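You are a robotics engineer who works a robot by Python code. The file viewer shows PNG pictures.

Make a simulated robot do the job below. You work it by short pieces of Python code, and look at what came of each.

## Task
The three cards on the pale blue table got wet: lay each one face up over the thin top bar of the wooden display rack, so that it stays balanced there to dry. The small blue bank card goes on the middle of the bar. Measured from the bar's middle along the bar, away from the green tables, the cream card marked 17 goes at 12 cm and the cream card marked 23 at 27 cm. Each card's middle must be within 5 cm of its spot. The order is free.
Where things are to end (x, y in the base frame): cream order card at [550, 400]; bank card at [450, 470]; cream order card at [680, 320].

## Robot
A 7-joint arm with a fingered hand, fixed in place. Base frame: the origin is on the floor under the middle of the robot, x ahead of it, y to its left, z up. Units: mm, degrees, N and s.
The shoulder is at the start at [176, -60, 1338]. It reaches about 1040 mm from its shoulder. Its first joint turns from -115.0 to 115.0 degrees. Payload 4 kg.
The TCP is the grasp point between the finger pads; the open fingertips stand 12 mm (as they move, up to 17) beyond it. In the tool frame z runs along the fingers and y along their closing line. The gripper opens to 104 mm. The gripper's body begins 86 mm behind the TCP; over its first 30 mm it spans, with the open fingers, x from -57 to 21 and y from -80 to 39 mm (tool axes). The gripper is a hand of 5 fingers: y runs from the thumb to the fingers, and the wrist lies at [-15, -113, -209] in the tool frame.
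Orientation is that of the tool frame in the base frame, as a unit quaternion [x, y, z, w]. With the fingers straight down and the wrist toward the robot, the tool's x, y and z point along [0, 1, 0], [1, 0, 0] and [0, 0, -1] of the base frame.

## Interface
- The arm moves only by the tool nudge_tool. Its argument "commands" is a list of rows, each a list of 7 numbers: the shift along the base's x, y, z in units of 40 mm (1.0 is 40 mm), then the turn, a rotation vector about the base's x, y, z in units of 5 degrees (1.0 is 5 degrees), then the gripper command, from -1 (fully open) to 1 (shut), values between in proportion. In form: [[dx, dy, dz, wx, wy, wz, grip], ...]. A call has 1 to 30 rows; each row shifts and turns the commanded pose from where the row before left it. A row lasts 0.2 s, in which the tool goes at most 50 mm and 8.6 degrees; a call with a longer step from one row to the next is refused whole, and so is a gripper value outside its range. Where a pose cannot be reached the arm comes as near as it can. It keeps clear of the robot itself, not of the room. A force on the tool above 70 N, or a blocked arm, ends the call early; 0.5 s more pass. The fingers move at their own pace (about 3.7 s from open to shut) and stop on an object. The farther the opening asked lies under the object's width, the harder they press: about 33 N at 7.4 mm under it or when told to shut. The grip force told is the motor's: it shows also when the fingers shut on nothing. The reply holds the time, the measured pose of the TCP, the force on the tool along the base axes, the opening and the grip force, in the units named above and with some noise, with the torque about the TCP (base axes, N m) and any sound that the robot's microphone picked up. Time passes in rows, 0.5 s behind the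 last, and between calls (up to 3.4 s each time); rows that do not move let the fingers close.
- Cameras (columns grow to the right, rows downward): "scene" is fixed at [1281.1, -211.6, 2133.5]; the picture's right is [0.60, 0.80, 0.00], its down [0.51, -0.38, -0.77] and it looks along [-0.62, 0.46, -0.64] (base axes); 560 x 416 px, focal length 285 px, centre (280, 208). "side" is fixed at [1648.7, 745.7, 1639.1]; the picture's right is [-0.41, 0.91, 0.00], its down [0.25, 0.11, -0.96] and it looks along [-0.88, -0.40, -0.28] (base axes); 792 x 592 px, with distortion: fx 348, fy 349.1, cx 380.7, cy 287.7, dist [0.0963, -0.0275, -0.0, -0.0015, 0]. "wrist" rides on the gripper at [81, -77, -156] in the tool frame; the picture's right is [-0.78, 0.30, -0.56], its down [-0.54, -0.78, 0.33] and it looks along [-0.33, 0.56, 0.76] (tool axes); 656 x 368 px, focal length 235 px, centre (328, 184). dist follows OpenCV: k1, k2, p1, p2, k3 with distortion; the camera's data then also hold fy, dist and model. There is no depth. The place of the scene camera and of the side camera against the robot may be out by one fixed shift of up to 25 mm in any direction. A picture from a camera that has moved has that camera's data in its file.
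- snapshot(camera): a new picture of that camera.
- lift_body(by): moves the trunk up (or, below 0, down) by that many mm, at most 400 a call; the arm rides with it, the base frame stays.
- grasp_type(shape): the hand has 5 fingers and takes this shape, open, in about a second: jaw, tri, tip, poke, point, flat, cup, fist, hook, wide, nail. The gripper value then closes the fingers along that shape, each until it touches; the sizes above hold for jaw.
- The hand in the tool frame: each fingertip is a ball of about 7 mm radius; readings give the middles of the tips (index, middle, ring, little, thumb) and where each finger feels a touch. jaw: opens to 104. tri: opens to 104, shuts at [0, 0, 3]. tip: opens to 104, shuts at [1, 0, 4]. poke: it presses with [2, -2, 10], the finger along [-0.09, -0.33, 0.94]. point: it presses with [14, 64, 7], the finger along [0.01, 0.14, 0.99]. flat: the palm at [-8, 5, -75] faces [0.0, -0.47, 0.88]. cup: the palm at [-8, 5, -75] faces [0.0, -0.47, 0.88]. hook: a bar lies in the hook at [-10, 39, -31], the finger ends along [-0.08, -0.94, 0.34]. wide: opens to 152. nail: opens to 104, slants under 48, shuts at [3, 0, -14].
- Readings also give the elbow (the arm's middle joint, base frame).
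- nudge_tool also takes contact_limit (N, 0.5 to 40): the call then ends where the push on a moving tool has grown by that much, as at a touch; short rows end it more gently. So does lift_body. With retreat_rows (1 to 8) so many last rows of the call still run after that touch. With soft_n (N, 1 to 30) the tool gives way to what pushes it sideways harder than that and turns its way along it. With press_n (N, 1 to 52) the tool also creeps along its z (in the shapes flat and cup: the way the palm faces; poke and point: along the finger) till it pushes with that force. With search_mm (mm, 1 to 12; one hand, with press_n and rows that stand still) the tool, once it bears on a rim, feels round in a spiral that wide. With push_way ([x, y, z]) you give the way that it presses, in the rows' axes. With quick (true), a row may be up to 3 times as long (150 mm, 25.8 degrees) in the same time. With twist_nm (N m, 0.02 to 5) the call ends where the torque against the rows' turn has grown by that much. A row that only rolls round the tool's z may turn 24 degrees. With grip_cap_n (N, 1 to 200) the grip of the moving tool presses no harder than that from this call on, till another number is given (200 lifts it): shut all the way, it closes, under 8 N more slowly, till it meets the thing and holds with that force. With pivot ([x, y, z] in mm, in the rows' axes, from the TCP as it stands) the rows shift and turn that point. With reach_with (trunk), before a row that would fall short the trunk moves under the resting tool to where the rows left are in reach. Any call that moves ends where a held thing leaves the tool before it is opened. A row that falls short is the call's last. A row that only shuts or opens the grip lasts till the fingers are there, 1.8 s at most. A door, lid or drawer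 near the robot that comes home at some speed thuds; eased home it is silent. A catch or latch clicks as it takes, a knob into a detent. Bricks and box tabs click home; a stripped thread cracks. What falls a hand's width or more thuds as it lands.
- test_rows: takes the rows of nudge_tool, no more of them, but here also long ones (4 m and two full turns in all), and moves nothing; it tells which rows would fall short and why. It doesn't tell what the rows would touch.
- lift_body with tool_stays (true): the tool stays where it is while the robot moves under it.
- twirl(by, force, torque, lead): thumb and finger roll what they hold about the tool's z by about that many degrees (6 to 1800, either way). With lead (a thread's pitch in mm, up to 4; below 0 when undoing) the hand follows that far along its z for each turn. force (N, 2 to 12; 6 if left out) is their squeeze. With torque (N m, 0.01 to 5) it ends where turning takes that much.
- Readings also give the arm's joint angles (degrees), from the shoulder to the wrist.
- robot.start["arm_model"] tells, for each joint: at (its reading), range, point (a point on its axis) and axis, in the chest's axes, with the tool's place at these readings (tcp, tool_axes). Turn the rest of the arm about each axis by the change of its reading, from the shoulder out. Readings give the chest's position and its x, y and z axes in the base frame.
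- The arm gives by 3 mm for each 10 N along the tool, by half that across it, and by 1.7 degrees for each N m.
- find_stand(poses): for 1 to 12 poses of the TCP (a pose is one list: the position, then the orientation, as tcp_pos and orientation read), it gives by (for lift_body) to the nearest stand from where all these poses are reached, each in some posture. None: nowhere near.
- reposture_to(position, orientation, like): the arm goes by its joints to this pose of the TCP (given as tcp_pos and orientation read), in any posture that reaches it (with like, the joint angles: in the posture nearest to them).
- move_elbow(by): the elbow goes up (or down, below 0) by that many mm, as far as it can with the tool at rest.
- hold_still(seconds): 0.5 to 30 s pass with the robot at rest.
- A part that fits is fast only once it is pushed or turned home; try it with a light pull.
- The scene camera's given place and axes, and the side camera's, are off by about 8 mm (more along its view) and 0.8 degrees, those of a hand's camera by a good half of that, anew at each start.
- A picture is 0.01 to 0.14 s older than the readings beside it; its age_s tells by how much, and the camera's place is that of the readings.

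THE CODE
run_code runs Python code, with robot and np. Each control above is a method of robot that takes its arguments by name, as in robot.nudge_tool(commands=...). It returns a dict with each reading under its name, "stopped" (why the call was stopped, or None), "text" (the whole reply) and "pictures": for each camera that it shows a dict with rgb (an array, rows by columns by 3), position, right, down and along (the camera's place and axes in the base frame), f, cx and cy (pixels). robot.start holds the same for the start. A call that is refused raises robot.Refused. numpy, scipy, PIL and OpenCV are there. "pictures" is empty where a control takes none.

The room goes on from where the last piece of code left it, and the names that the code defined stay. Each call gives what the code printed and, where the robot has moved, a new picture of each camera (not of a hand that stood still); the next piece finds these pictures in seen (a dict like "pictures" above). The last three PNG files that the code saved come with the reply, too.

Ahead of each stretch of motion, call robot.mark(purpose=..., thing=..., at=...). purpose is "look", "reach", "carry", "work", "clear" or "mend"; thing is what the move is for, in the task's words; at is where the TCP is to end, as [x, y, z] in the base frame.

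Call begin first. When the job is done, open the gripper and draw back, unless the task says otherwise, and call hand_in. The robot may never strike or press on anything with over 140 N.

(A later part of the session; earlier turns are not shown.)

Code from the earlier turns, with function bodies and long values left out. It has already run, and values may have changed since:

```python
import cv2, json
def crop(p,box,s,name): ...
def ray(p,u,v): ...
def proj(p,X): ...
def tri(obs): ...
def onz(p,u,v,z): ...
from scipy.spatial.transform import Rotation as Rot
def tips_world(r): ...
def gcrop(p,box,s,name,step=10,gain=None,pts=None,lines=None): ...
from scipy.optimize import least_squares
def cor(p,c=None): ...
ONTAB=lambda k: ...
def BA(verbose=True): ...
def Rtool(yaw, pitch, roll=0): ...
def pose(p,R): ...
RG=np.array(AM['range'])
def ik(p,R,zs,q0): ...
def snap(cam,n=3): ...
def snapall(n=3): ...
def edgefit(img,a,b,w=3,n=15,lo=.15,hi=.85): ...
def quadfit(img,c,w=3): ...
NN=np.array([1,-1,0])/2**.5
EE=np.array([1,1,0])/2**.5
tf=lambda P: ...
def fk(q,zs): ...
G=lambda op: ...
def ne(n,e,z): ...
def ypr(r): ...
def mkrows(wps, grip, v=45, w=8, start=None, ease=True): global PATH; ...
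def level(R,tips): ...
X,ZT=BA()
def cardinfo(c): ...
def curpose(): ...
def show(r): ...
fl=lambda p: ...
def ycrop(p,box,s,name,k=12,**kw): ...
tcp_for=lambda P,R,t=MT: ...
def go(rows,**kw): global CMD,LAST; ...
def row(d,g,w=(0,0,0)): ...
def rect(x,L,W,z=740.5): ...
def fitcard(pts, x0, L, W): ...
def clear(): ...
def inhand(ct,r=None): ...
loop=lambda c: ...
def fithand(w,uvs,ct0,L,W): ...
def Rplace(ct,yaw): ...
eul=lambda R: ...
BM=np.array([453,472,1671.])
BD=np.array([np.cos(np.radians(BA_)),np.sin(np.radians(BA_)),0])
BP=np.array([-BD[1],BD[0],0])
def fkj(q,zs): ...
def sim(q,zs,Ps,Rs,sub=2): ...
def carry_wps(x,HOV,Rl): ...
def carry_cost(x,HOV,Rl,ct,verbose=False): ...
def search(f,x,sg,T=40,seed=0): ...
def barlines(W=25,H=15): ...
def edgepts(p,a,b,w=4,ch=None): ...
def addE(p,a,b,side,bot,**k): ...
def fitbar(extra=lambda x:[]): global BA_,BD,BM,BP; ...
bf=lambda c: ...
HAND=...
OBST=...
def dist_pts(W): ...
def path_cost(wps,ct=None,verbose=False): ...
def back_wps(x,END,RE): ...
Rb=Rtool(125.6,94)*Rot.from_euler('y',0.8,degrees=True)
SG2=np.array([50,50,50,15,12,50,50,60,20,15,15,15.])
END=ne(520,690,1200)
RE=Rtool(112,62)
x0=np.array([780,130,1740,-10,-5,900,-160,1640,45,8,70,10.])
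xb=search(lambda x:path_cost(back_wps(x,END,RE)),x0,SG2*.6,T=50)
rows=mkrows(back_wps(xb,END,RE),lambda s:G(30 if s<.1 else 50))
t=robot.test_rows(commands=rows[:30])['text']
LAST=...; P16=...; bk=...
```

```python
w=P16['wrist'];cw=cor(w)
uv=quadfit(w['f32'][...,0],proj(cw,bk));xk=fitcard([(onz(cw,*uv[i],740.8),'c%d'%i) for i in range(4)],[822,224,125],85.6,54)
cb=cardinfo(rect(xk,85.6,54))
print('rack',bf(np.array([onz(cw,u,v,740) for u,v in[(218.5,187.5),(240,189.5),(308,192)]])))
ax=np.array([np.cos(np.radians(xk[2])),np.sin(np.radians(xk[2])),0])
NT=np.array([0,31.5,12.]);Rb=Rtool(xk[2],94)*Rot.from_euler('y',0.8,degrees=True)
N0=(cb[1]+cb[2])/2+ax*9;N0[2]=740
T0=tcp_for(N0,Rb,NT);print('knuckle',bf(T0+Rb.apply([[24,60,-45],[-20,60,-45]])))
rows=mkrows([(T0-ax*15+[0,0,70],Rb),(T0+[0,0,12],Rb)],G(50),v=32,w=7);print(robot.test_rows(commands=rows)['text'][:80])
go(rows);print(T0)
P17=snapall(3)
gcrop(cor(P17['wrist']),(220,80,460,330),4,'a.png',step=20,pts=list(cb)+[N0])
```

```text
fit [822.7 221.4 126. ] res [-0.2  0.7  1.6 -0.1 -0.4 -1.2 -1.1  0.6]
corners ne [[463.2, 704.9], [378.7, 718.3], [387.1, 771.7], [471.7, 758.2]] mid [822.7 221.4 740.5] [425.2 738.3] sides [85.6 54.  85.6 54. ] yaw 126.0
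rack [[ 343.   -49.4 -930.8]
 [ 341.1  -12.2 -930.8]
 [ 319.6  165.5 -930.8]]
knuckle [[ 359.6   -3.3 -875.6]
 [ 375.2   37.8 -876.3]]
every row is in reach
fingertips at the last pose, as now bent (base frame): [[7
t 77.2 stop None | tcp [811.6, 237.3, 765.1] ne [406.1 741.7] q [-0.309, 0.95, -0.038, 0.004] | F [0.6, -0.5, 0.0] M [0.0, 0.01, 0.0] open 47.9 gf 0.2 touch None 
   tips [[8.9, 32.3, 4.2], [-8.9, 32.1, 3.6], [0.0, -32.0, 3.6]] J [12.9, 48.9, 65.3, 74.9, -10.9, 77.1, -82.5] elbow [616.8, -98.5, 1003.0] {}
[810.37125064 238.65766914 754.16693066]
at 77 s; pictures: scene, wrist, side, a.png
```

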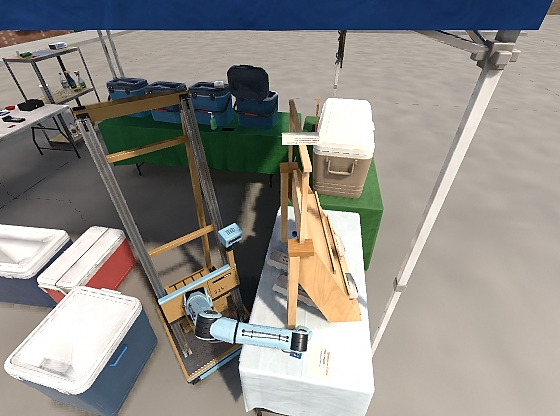

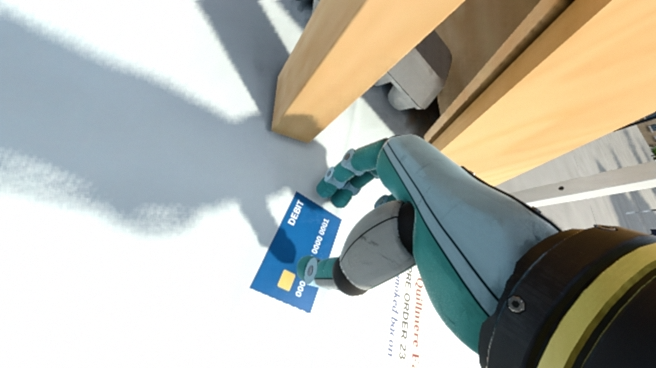

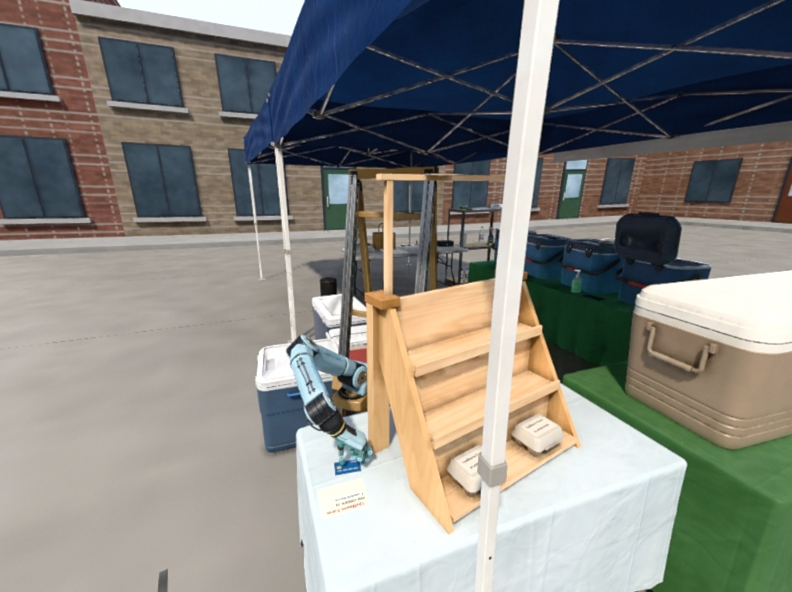

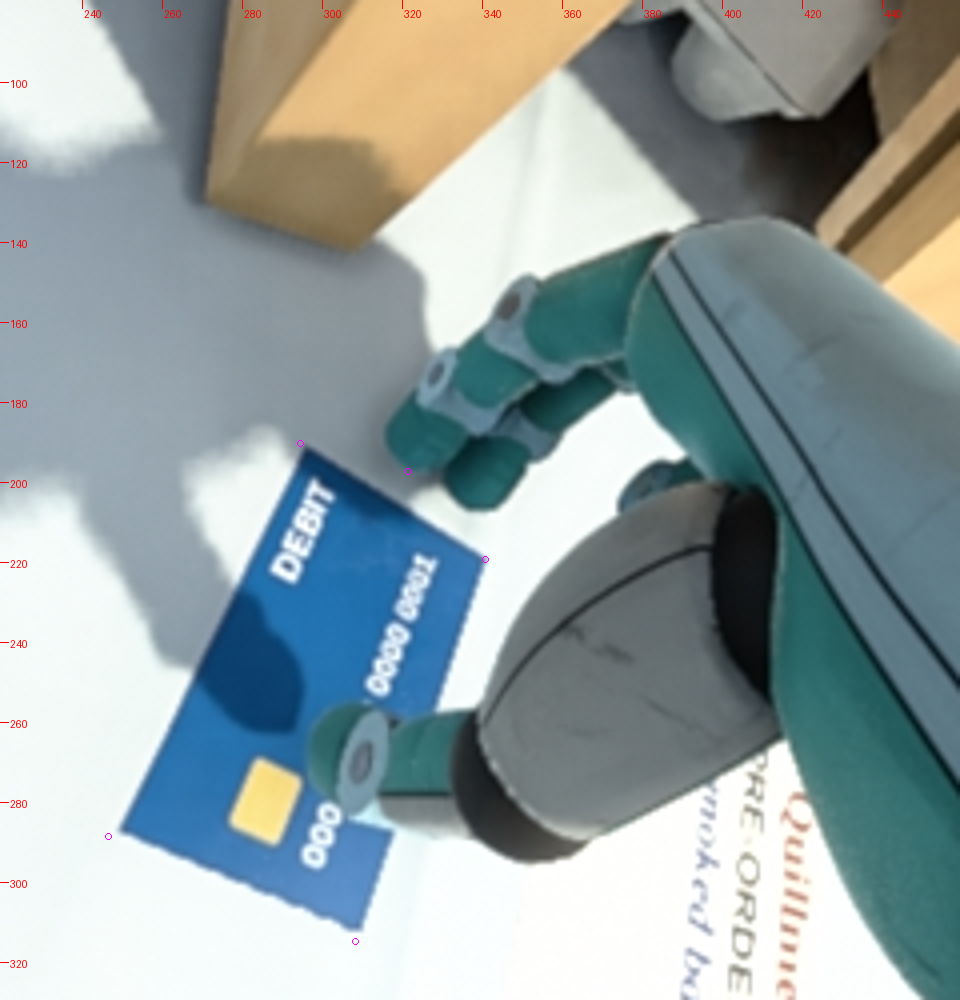

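```python
def snap(cam,n=3):
    ps=[robot.snapshot(camera=cam)['pictures'][cam] for i in range(n)]
    q=dict(ps[-1]);q['f32']=np.mean([p['rgb'].astype(float) for p in ps],0);q['rgb']=q['f32'].round().astype(np.uint8);q['cam']=cam;q['r']=LAST
    for k in('position','right','down','along'): q[k]=np.mean([p[k] for p in ps],0)
    return q
def bluefit(w,x0,z=740.8):
    a=w['f32'];q=cor(w);up=cv2.resize(a.astype(np.float32),None,fx=3,fy=3,interpolation=cv2.INTER_CUBIC)
    m=((up[...,2]-up[...,0])/(up[...,2]+1)>.36)&((up[...,2]-up[...,1])/(up[...,2]+1)>.17)
    cs_,_=cv2.findContours(m.astype(np.uint8),cv2.RETR_EXTERNAL,cv2.CHAIN_APPROX_NONE)
    uv=np.vstack([(c[::4,0]+.5)/3-.5 for c in cs_ if cv2.contourArea(c)>300])
    P=np.array([onz(q,u,v,z) for u,v in uv]);P=P[np.linalg.norm(P[:,:2]-x0[:2],axis=1)<80]
    def f(x):
        a=np.radians(x[2]);d=P[:,:2]-x[:2]
        return np.maximum(np.abs(d@[np.cos(a),np.sin(a)])-42.8,np.abs(d@[-np.sin(a),np.cos(a)])-27)+x[3]
    s=least_squares(f,[*x0[:3],0],loss='soft_l1');s=least_squares(f,s.x,loss='cauchy',f_scale=.4)
    print('blue',s.x.round(1),'ne',tf([*s.x[:2],0]),'inl',(np.abs(s.fun)<.8).mean().round(2));return s.x[:3]
g=G(50)
go([row((0,0,-4),g)]*2+[row((0,0,-1.5),g)]*8,contact_limit=3)
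robot.mark(purpose='work',thing='bank card',at=fl(T0-ax*125))
go([row(-ax*5,g)]*9,press_n=7,push_way=[0,0,-1])
w=snap('wrist');xk=bluefit(w,np.array([*(xk[:2]-ax[:2]*36),xk[2]]))
gcrop(cor(w),(220,130,420,350),4,'a.png',step=20,pts=rect(xk,85.6,54))
```

```text
t 78.9 stop stopped in row 6: the force on the tool changed by as much as was asked; the commanded pose now lies on the row's line, as far along as the tool got | tcp [811.8, 236.9, 754.2] ne [406.5 741.5] q [-0.309, 0.951, -0.036, 0.004] | F [0.2, 1.5, 0.6] M [0.01, 0.0, -0.02] open 49.9 gf 0.1 touch [None, [-13.3, 31.1, 11.4], None, None, None] 
   tips [[8.9, 32.3, 4.2], [-8.9, 32.1, 3.6], [0.0, -32.0, 3.6]] J [13.1, 49.4, 65.1, 75.9, -11.1, 75.9, -82.9] elbow [616.4, -100.8, 1001.5] {}
t 81.3 stop None | tcp [836.8, 202.8, 753.8] ne [448.3 735.1] q [-0.31, 0.95, -0.033, 0.004] | F [-1.5, 1.1, 7.5] M [0.21, 0.1, 0.02] open 50.3 gf 0.1 touch [[12.0, 33.1, 12.7], [-13.5, 31.0, 12.7], None, None, None] 
   tips [[7.7, 30.8, 3.9], [-8.9, 32.1, 3.6], [0.0, -32.0, 3.6]] J [15.3, 50.9, 64.6, 72.8, -11.4, 79.2, -86.3] elbow [620.6, -114.9, 992.4] {}
blue [8.441e+02 1.903e+02 1.246e+02 8.000e-01] ne [462.3 731.4] inl 0.64
at 81 s; pictures: scene, wrist, side, a.png
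```

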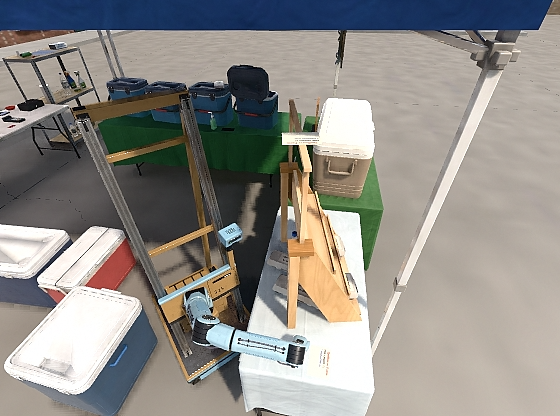

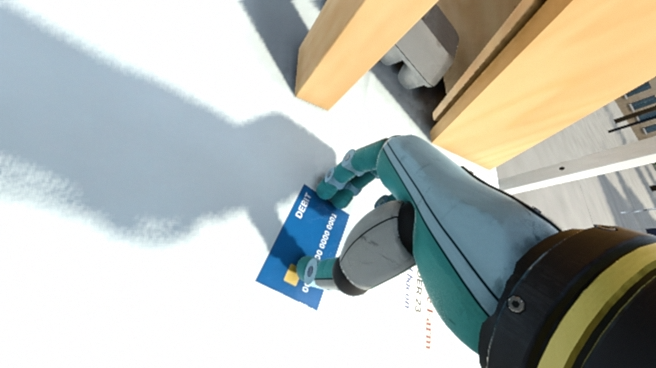

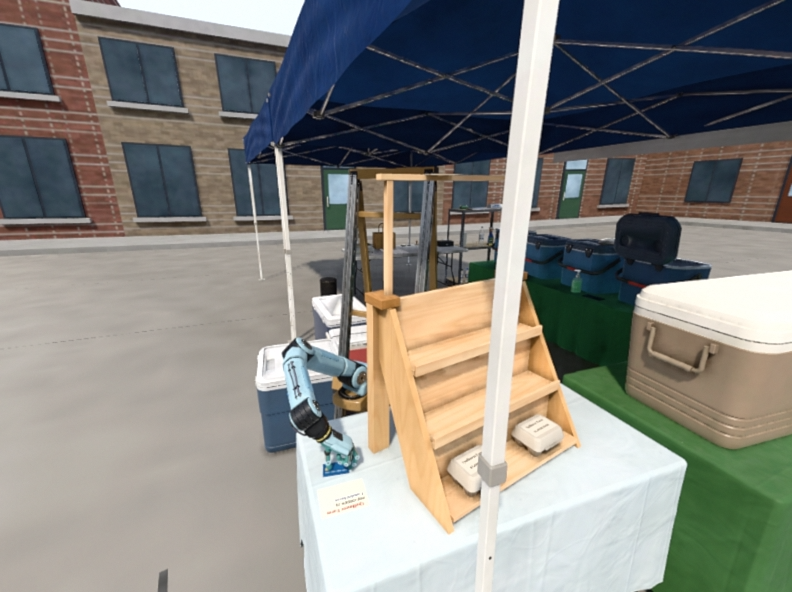

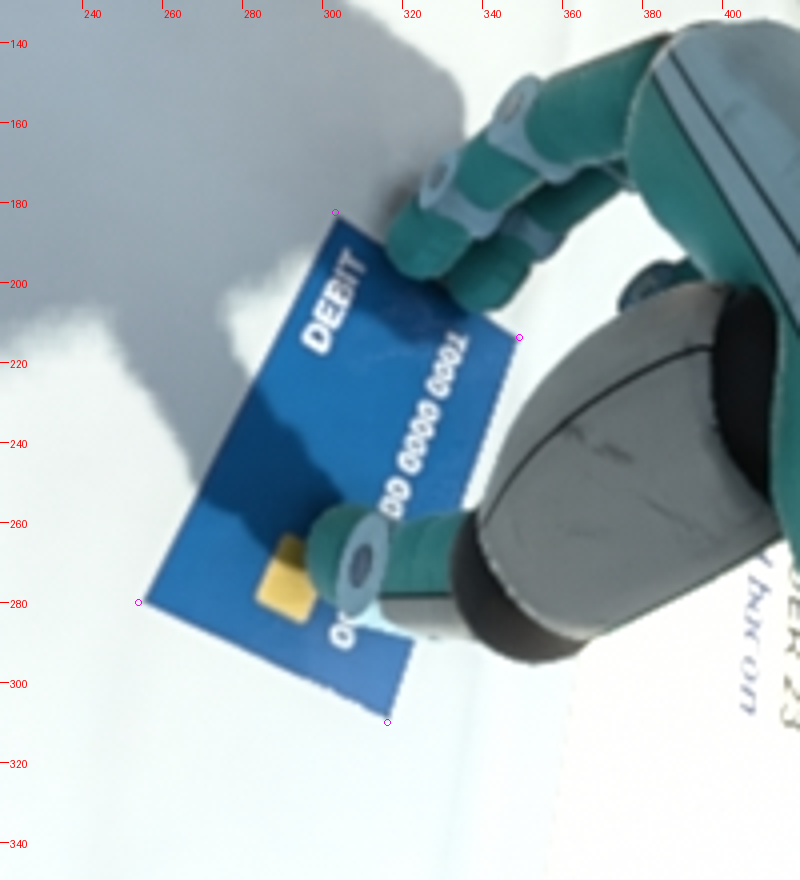

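```python
np.set_printoptions(suppress=True)
go([row(-ax*5,g)]*13,press_n=7,push_way=[0,0,-1])
w=snap('wrist',5);xk=bluefit(w,np.array([*(xk[:2]-ax[:2]*65),xk[2]]))
el=lambda n:[ne(n,e,740) for e in np.linspace(620,800,5)]
gcrop(cor(w),(160,130,420,368),4,'a.png',step=20,pts=rect(xk,85.6,54),gain=(100,255))
ycrop(w,(160,130,420,368),4,'b.png',step=20,lines=[el(547),el(560)])
```

```text
t 84.7 stop None | tcp [874.7, 151.1, 753.5] ne [511.7 725.4] q [-0.31, 0.95, -0.032, 0.003] | F [-0.7, 1.2, 7.2] M [0.22, 0.16, 0.0] open 50.9 gf 0.1 touch [[11.0, 36.8, 11.9], [-13.0, 29.2, 12.1], None, None, None] 
   tips [[9.3, 35.1, 3.4], [-8.2, 30.2, 4.2], [0.0, -32.0, 3.6]] J [17.0, 53.4, 63.2, 66.0, -12.6, 85.4, -90.8] elbow [632.7, -127.1, 975.6] {}
blue [880.2 136.5 122.9   0.8] ne [525.8 718.9] inl 0.65
at 85 s; pictures: scene, wrist, side, a.png, b.png
```

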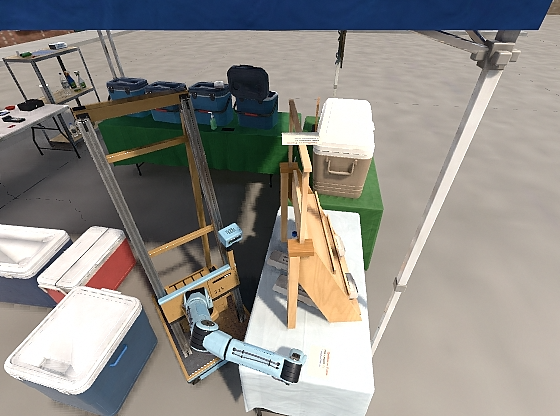

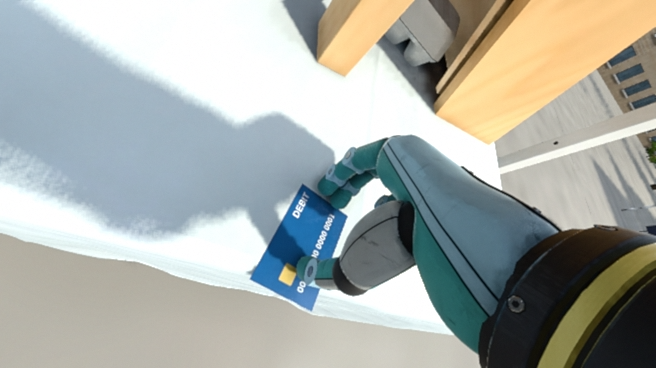

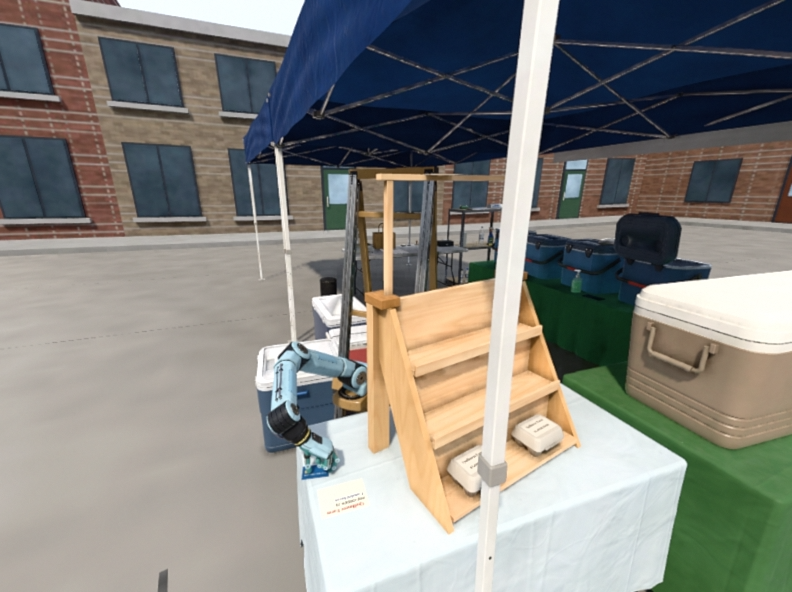

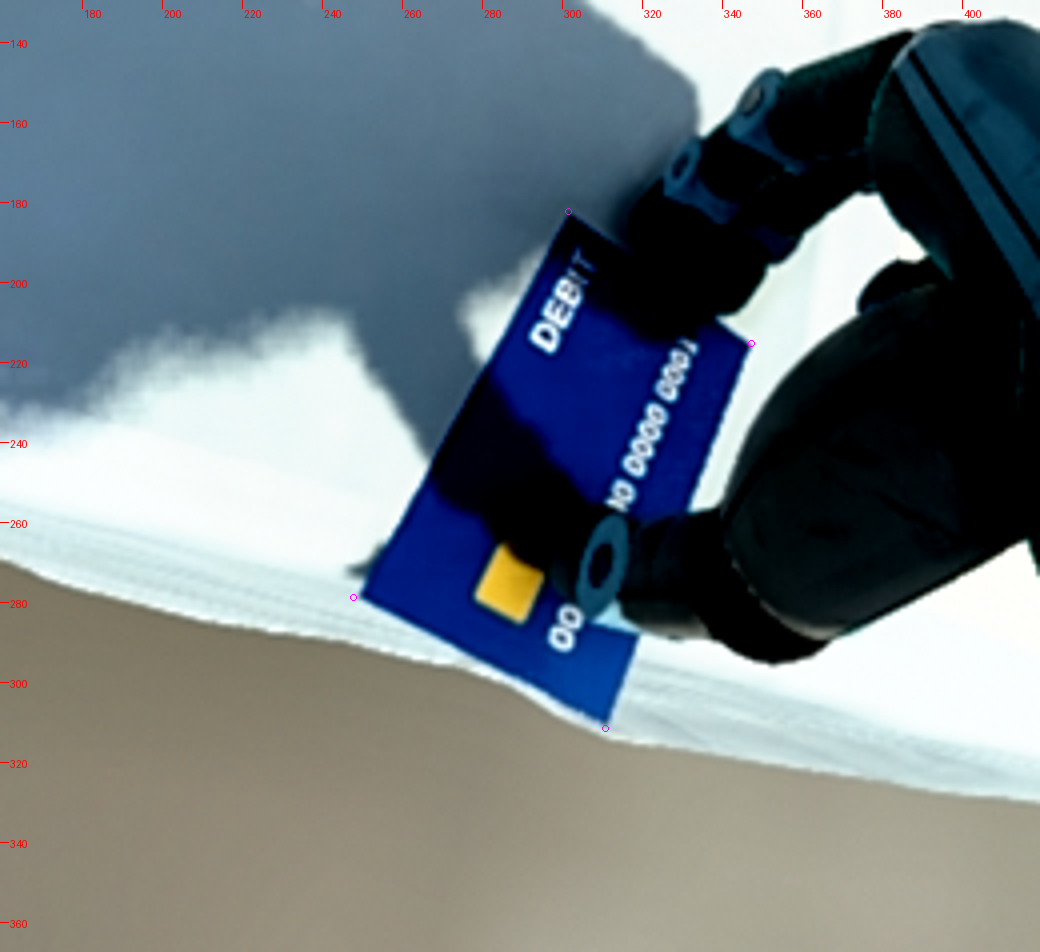

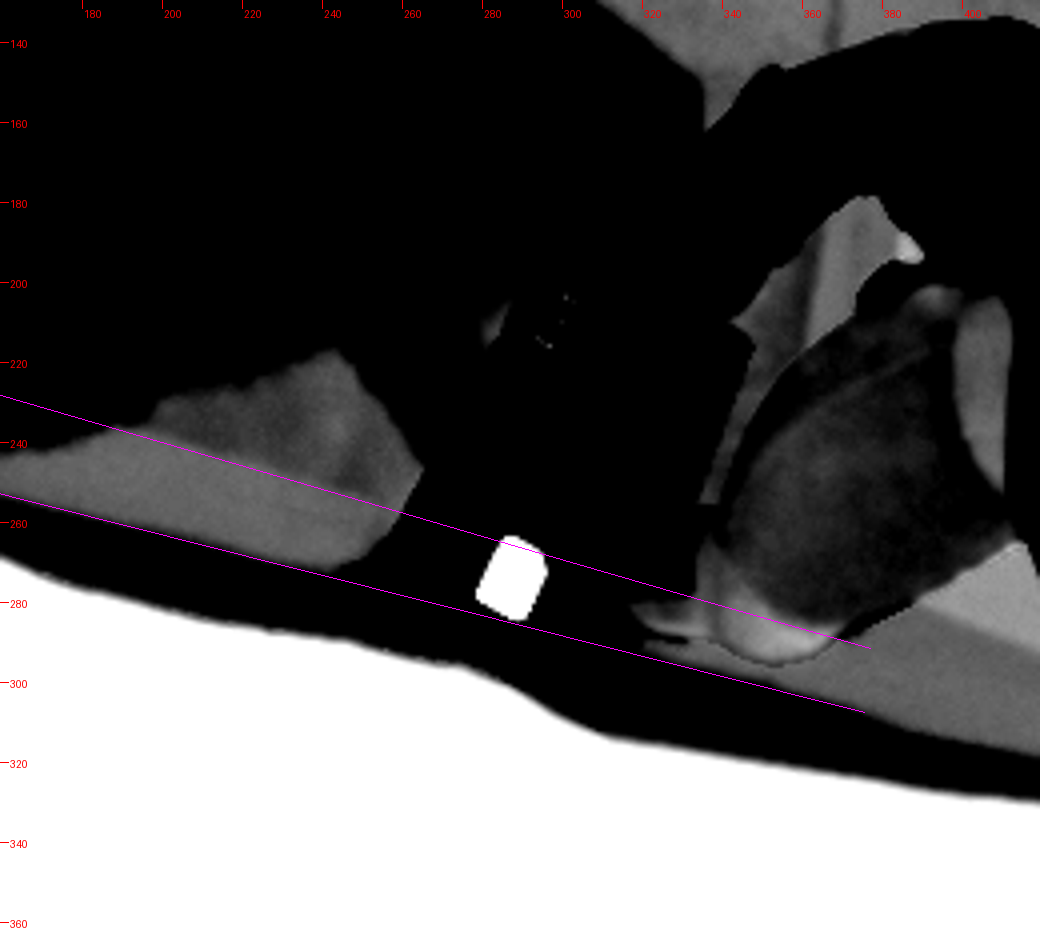

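```python
go([row(-ax*2.8,g)]*5,press_n=6,push_way=[0,0,-1])
w=snap('wrist',5);xk=bluefit(w,np.array([*(xk[:2]-ax[:2]*14),xk[2]]))
cb=cardinfo(rect(xk,85.6,54,740.4))
gcrop(cor(w),(160,130,420,368),4,'a.png',step=20,pts=cb,lines=[el(547),el(560)])
```

```text
t 86.2 stop None | tcp [883.0, 140.0, 753.0] ne [525.4 723.4] q [-0.311, 0.95, -0.031, 0.005] | F [-1.2, 1.7, 6.7] M [0.22, 0.08, 0.01] open 49.8 gf 0.0 touch [[10.8, 33.7, 12.1], [-13.0, 30.9, 11.5], None, None, None] 
   tips [[8.7, 32.0, 3.9], [-9.4, 32.8, 4.4], [0.0, -32.0, 3.6]] J [17.4, 53.9, 63.0, 64.6, -12.9, 86.5, -92.0] elbow [634.9, -132.6, 972.6] {}
blue [887.2 126.6 124.2   0.7] ne [537.9 716.9] inl 0.63
corners ne [[574.8, 682.3], [490.8, 698.4], [500.9, 751.4], [585.0, 735.3]] mid [887.2 126.6 740.4] [537.9 716.9] sides [85.6 54.  85.6 54. ] yaw 124.2
at 86 s; pictures: scene, wrist, side, a.png
```

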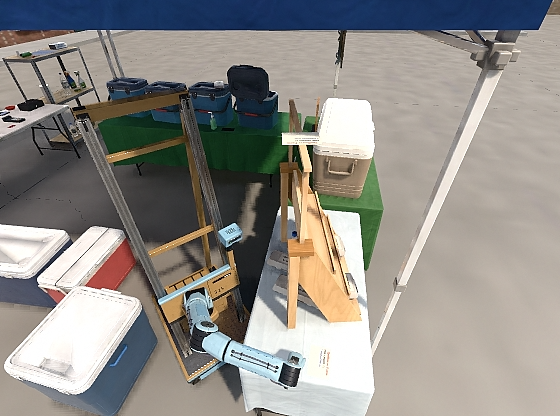

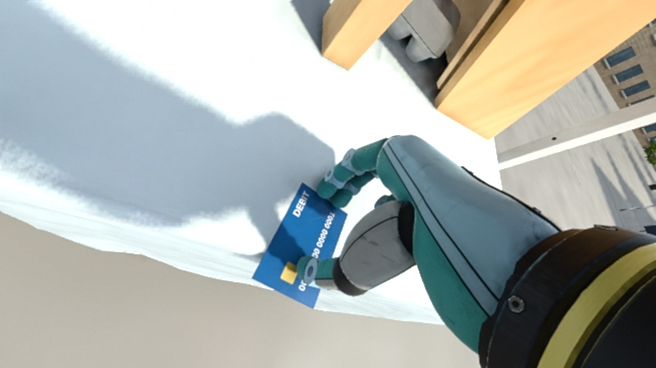

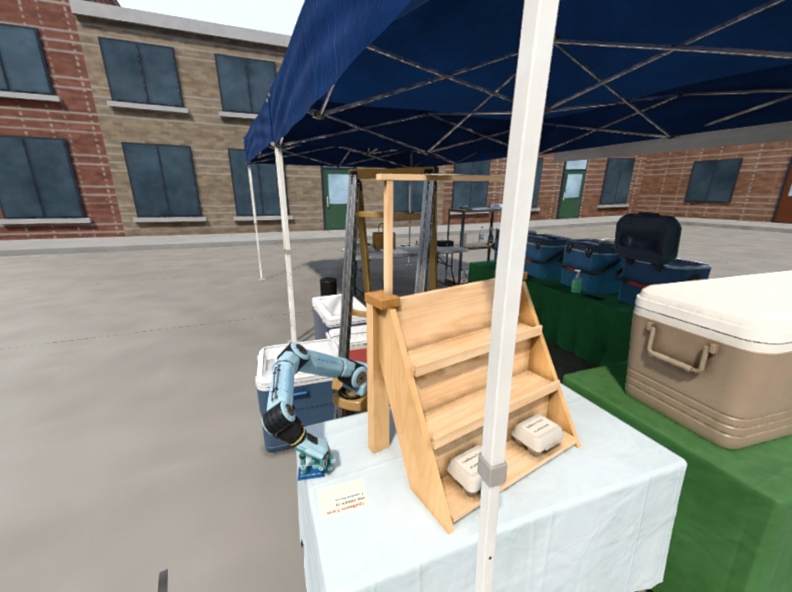

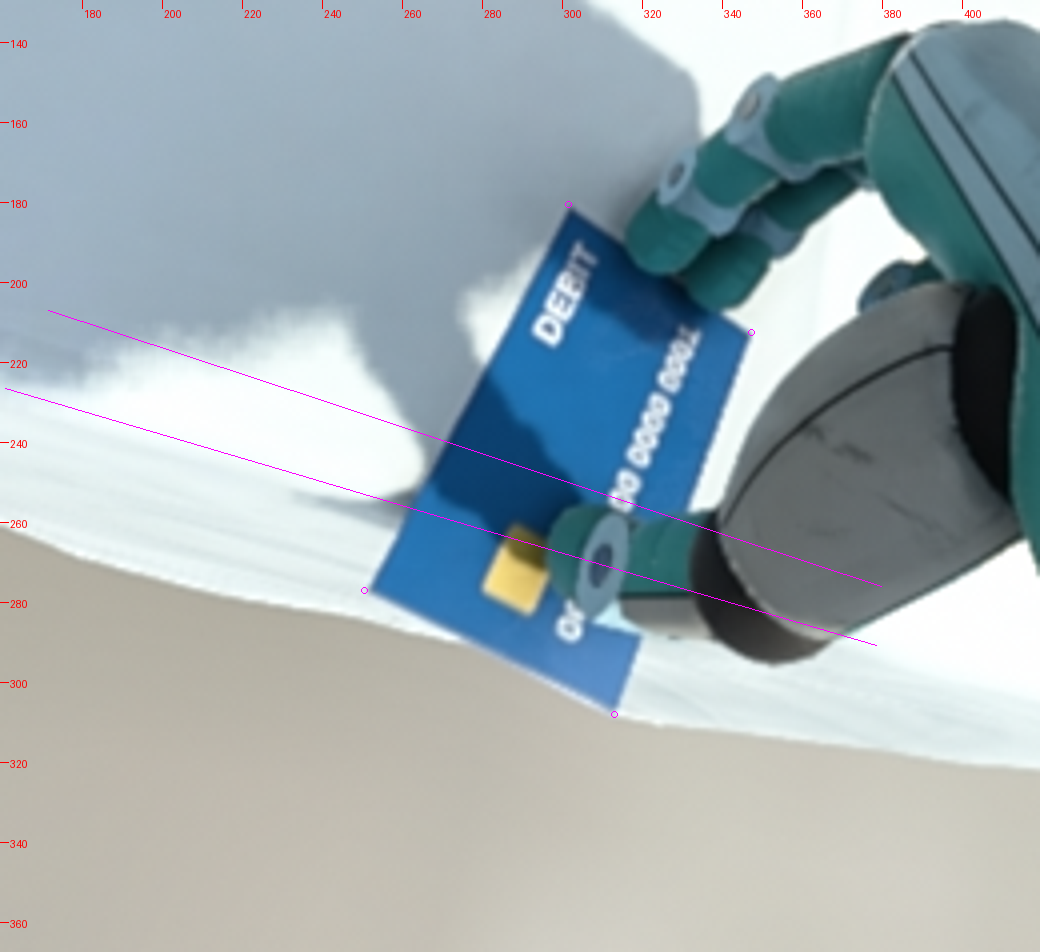

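```python
go([row(-ax*1.5,g)]*2,press_n=5,push_way=[0,0,-1])
w=snap('wrist',5);xk=bluefit(w,xk)
cb=cardinfo(rect(xk,85.6,54,740.4))
CMD=None
Rp=Rtool(121,0);zd=Rp.apply([0,0,1]);ax=np.array([np.cos(np.radians(xk[2])),np.sin(np.radians(xk[2])),0]);lat=np.array([ax[1],-ax[0],0])
PP_=(cb[0]+cb[3])/2+lat*7+ax*11.5;print('pinch',tf(PP_));PIN=PP_-3*zd;PIN[2]=741;PRE=PIN-42*zd
p,R=curpose()
rows=mkrows([(p+ax*8+[0,0,40],R),(ne(600,712,805),Rtool(122,55)),(PRE+ne(10,0,38),Rtool(121,14)),(PRE,Rp)],lambda s:G(50 if s<.2 else 26),v=32,w=7)
print(len(rows),robot.test_rows(commands=rows)['text'])
Q,err,PPs=sim(LAST['joint angles'],737,*PATH);print(Q[-1].round(0),err,PPs[-1][[3,5]].round(0))
print([int(dist_pts(np.linspace(a[3],a[5],20)).min()) for a in PPs])
```

```text
t 87.4 stop None | tcp [884.9, 137.0, 754.9] ne [528.8 722.6] q [-0.311, 0.95, -0.032, 0.005] | F [-2.0, 0.7, 6.3] M [0.23, 0.03, 0.05] open 49.7 gf 0.0 touch [None, [-13.3, 30.9, 11.7], None, None, None] 
   tips [[8.7, 32.0, 3.9], [-9.3, 32.3, 4.3], [0.0, -32.0, 3.6]] J [17.2, 54.1, 62.8, 63.9, -13.0, 87.1, -92.2] elbow [633.1, -130.5, 971.0] {}
code40:9: RuntimeWarning: divide by zero encountered in divide
  m=((up[...,2]-up[...,0])/(up[...,2]+1)>.36)&((up[...,2]-up[...,1])/(up[...,2]+1)>.17)
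blue [891.  123.5 123.3   0.6] ne [542.7 717.4] inl 0.64
corners ne [[579.1, 682.3], [495.3, 699.6], [506.2, 752.5], [590.1, 735.1]] mid [891.  123.5 740.4] [542.7 717.4] sides [85.6 54.  85.6 54. ] yaw 123.3
pinch [574.8 717.9]
16 every row is in reach
fingertips at the last pose, as now bent (base frame): [[928.0, 60.0, 769.0], [943.0, 69.0, 769.0], [988.0, 27.0, 731.0], [1001.0, 27.0, 730.0], [937.0, 63.0, 704.0]]
[ 22.  98.  87.  39.  34. 106. -88.] 0.0011047829508384886 [[ 690. -181.  680.]
 [1058. -109.  628.]]
[236, 233, 221, 206, 189, 172, 155, 139, 124, 112, 105, 103, 107, 110, 111, 111]
at 87 s; pictures: scene, wrist, side
```

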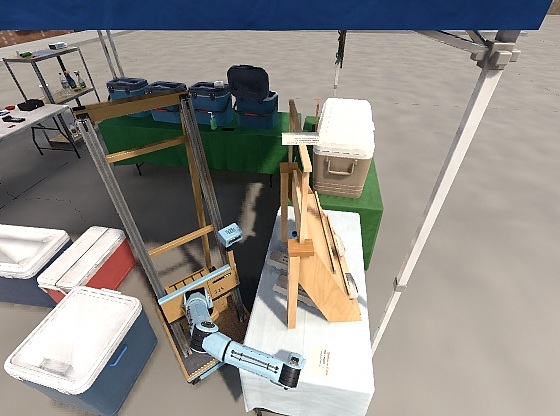

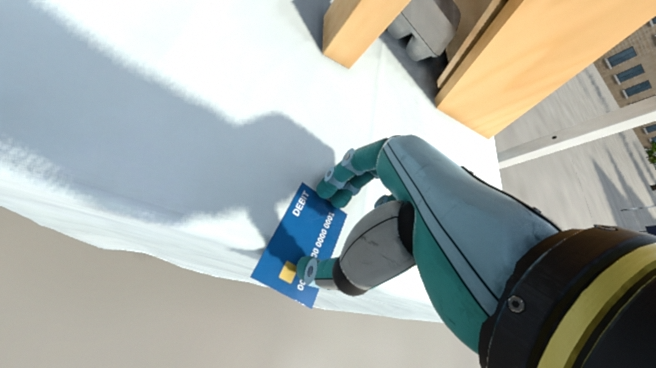

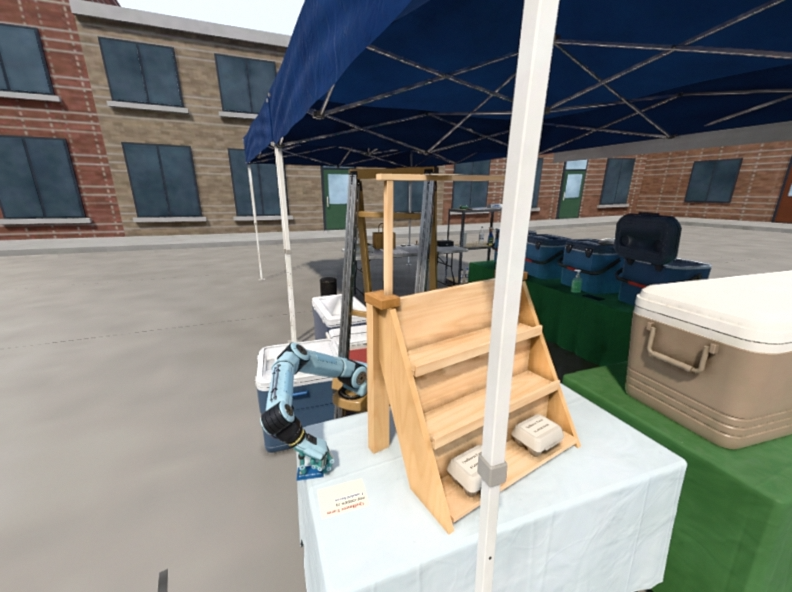

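```python
PRE=PIN-48*zd
r0=[row(ax*3+[0,0,2],g),row(ax*2+[0,0,6],g)]
p1=p+ax*5+[0,0,8]
rows=r0+mkrows([(p1+[0,0,32],R),(ne(600,712,805),Rtool(122,55)),(PRE+ne(10,0,38),Rtool(121,14)),(PRE,Rp)],lambda s:G(50 if s<.15 else 26),v=32,w=7,start=(p1,R))
t=robot.test_rows(commands=rows)['text'];print(t[:50])
if t.startswith('every'):
    robot.mark(purpose='reach',thing='bank card',at=fl(PIN))
    go(rows)
    P18=snapall(4)
    gcrop(cor(P18['wrist']),(200,150,400,300),6,'a.png',step=20,lines=[loop(cb),el(560)],pts=[PP_])
    gcrop(cor(P18['scene']),(260,350,330,416),12,'b.png',pts=list(cb)+list(tips_world(LAST)[:2]))
    print(PRE,CMD[0] if CMD else None)
```

```text
every row is in reach
fingertips at the last pose,
t 91.5 stop None | tcp [940.7, 57.0, 738.4] ne [624.9 705.5] q [-0.191, 0.685, 0.677, -0.188] | F [0.1, 0.2, -0.3] M [0.04, -0.02, 0.01] open 26.3 gf 0.0 touch None 
   tips [[9.0, 20.1, 4.2], [-9.2, 20.0, 4.7], [0.1, -20.7, 2.7]] J [20.8, 97.1, 85.9, 35.3, 34.8, 108.2, -87.0] elbow [692.5, -169.9, 683.2] {}
[940.30399742  57.49461529 741.        ] [940.30399742  57.49461529 741.        ]
at 92 s; pictures: scene, wrist, side, a.png, b.png
```

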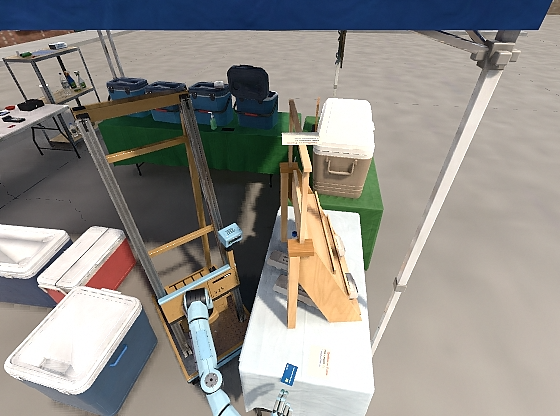

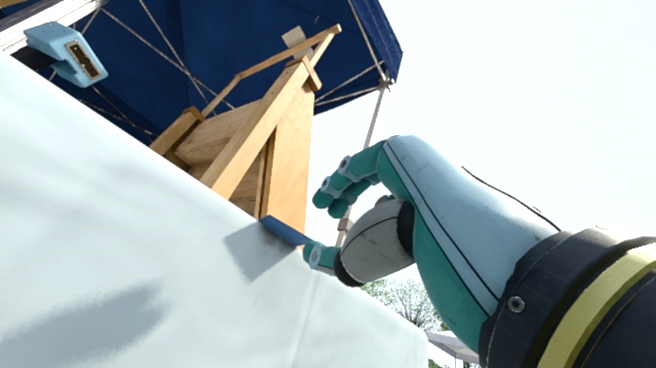

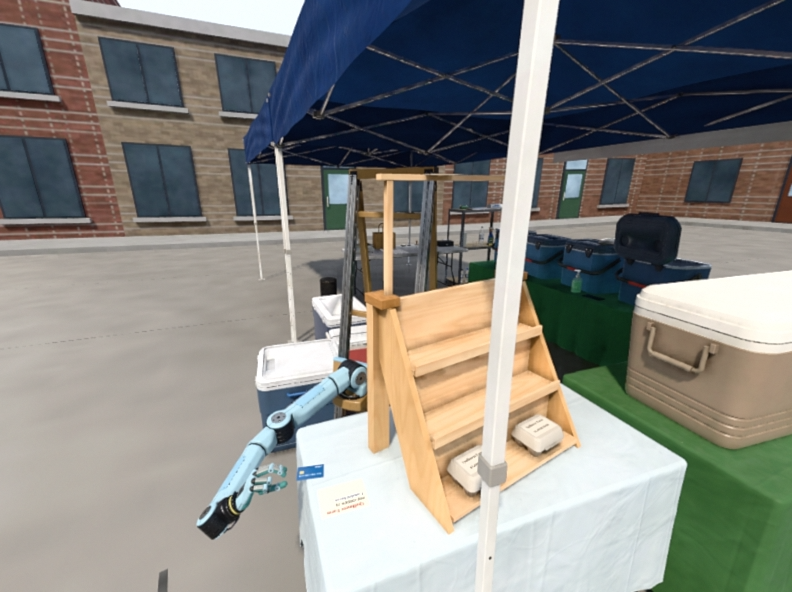

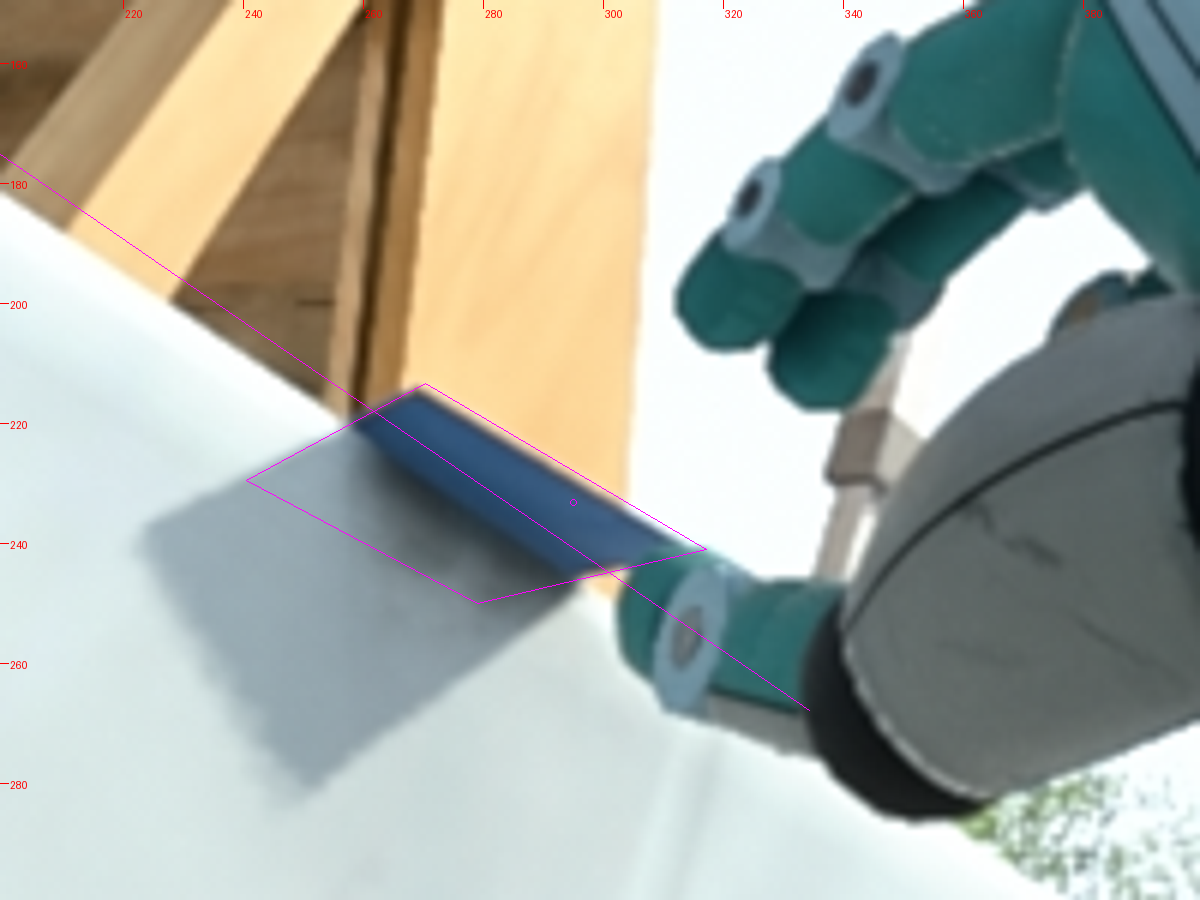

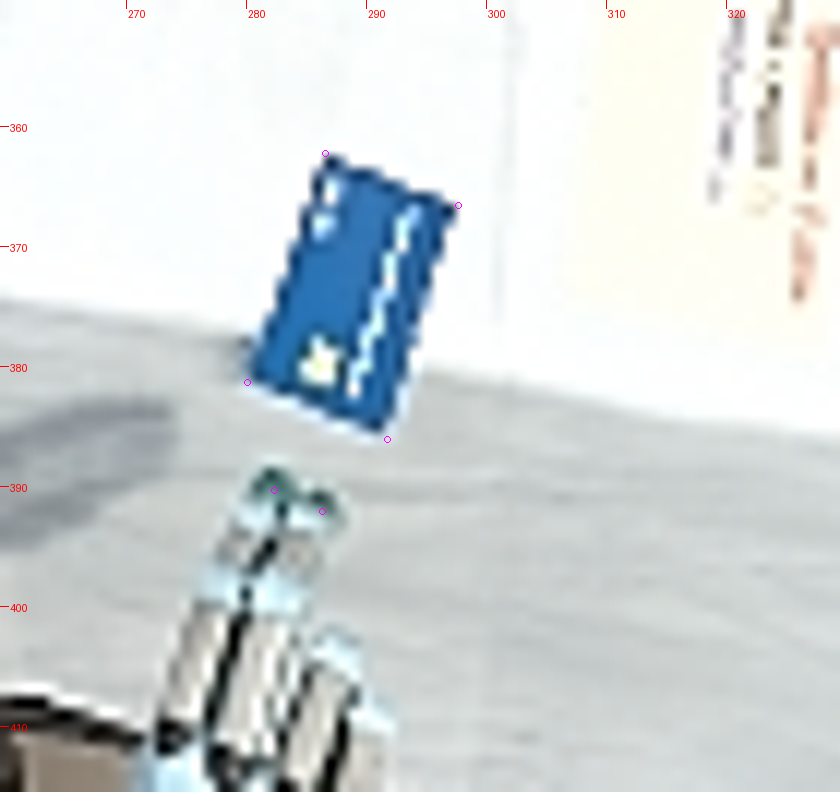

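```python
CMD=None
go(mkrows([(PIN+zd*1+[0,0,.5],Rp)],lambda s:G(26 if s<.5 else 16),v=11))
P19=snapall(3);print(PIN,tf(PIN))
gcrop(cor(P19['wrist']),(230,150,400,300),6,'a.png',step=20,lines=[loop(cb),el(560)],pts=[PP_]+[[*t[:2],740.4] for t in tips_world(LAST)[[0,1,4]]])
gcrop(cor(P19['scene']),(260,350,330,416),12,'b.png',pts=list(cb)+list(tips_world(LAST)[:2]))
```

```text
t 93.2 stop None | tcp [915.3, 98.0, 739.3] ne [577.9 716.5] q [-0.189, 0.683, 0.679, -0.192] | F [0.1, 0.4, 1.3] M [-0.02, 0.02, -0.01] open 16.6 gf 0.0 touch None 
   tips [[8.3, 15.1, 3.7], [-9.2, 15.4, 4.4], [-0.9, -15.8, 2.3]] J [25.1, 96.8, 85.0, 50.8, 34.0, 98.9, -93.4] elbow [684.5, -203.9, 686.0] {}
[915.58216982  98.63864572 741.        ] [577.7 717.2]
at 93 s; pictures: scene, wrist, side, a.png, b.png
```

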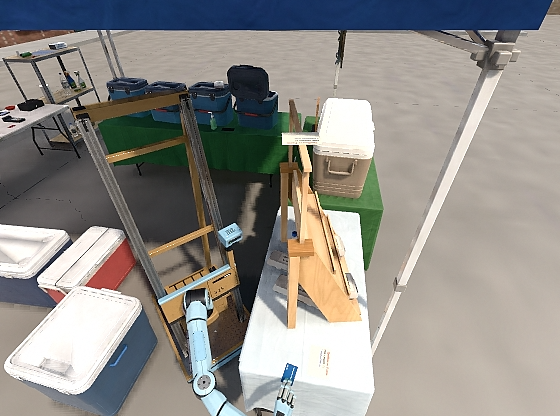

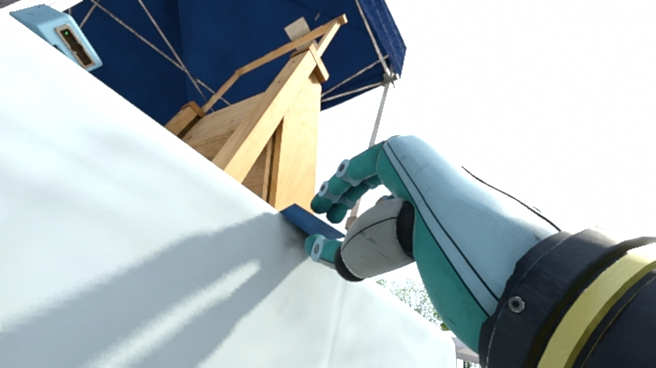

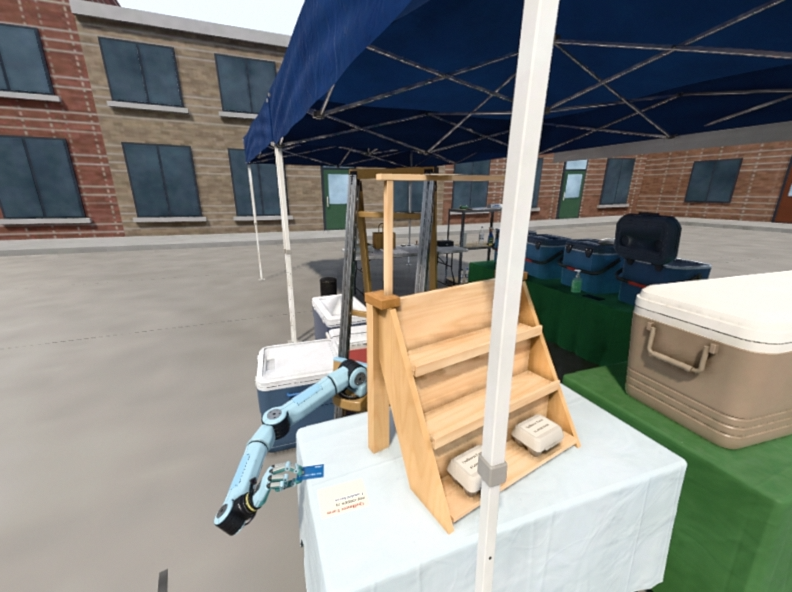

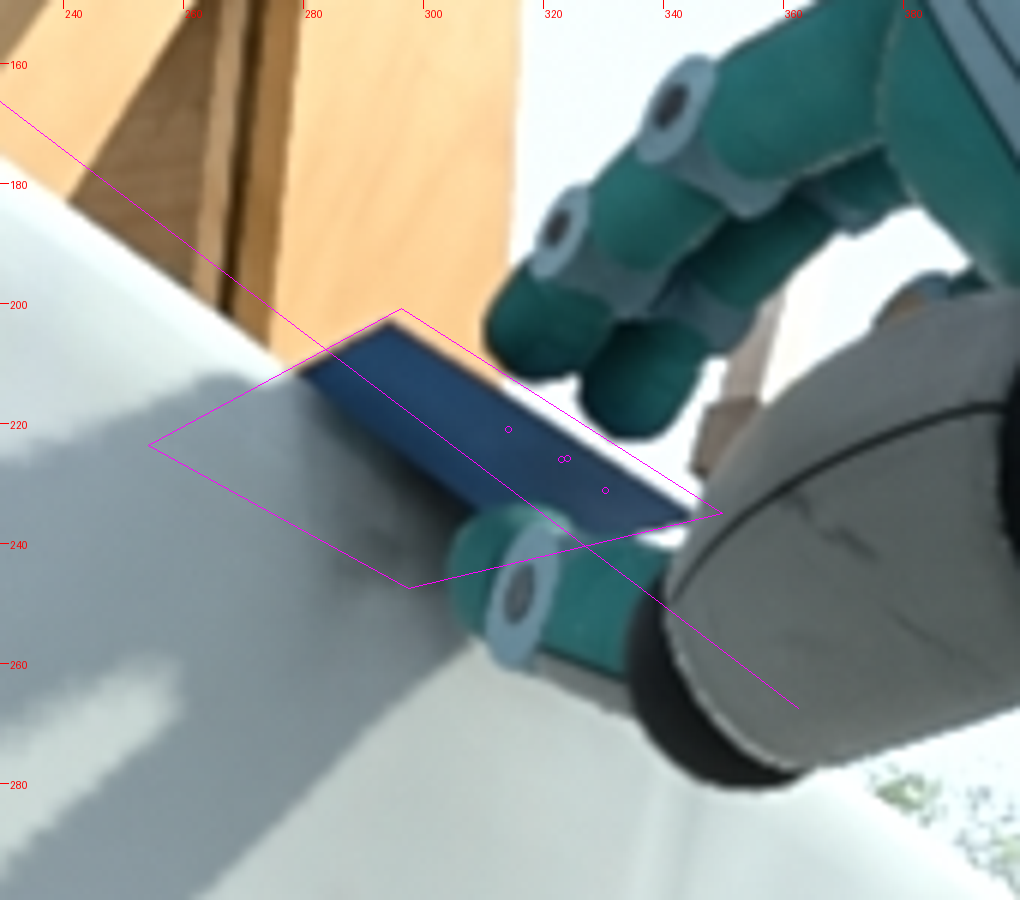

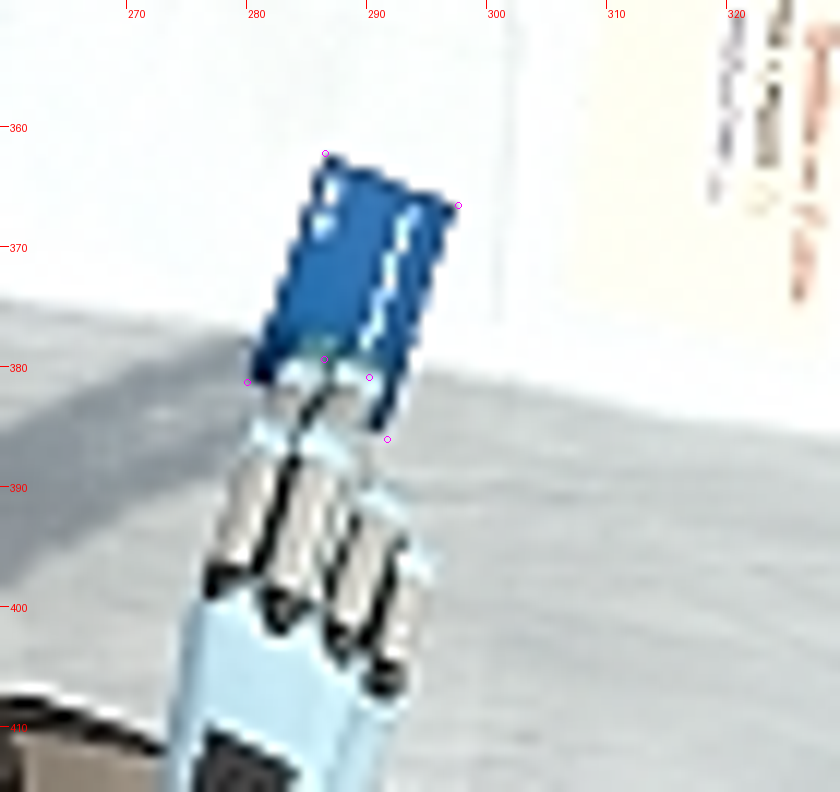

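```python
go([row(zd*2.5+[0,0,1.5],G(16))]+[row((0,0,0),1)]*2)
P20=snapall(3)
gcrop(cor(P20['wrist']),(230,150,400,300),6,'a.png',step=20,lines=[loop(cb),el(560)])
```

```text
t 95.3 stop None | tcp [914.5, 98.1, 742.9] ne [577.3 716. ] q [-0.19, 0.682, 0.679, -0.192] | F [-0.1, -0.2, 0.3] M [0.01, 0.02, 0.01] open 0.1 gf 8.9 touch [[9.6, 0.0, 2.5], [-7.8, -1.3, 2.9], None, None, [-0.1, -0.7, 2.4]] 
   tips [[9.2, 6.0, 2.5], [-8.1, 2.8, 3.4], [0.2, -6.0, 2.4]] J [25.1, 96.7, 85.1, 51.1, 34.0, 98.6, -93.5] elbow [683.7, -202.4, 686.7] {}
at 95 s; pictures: scene, wrist, side, a.png
```

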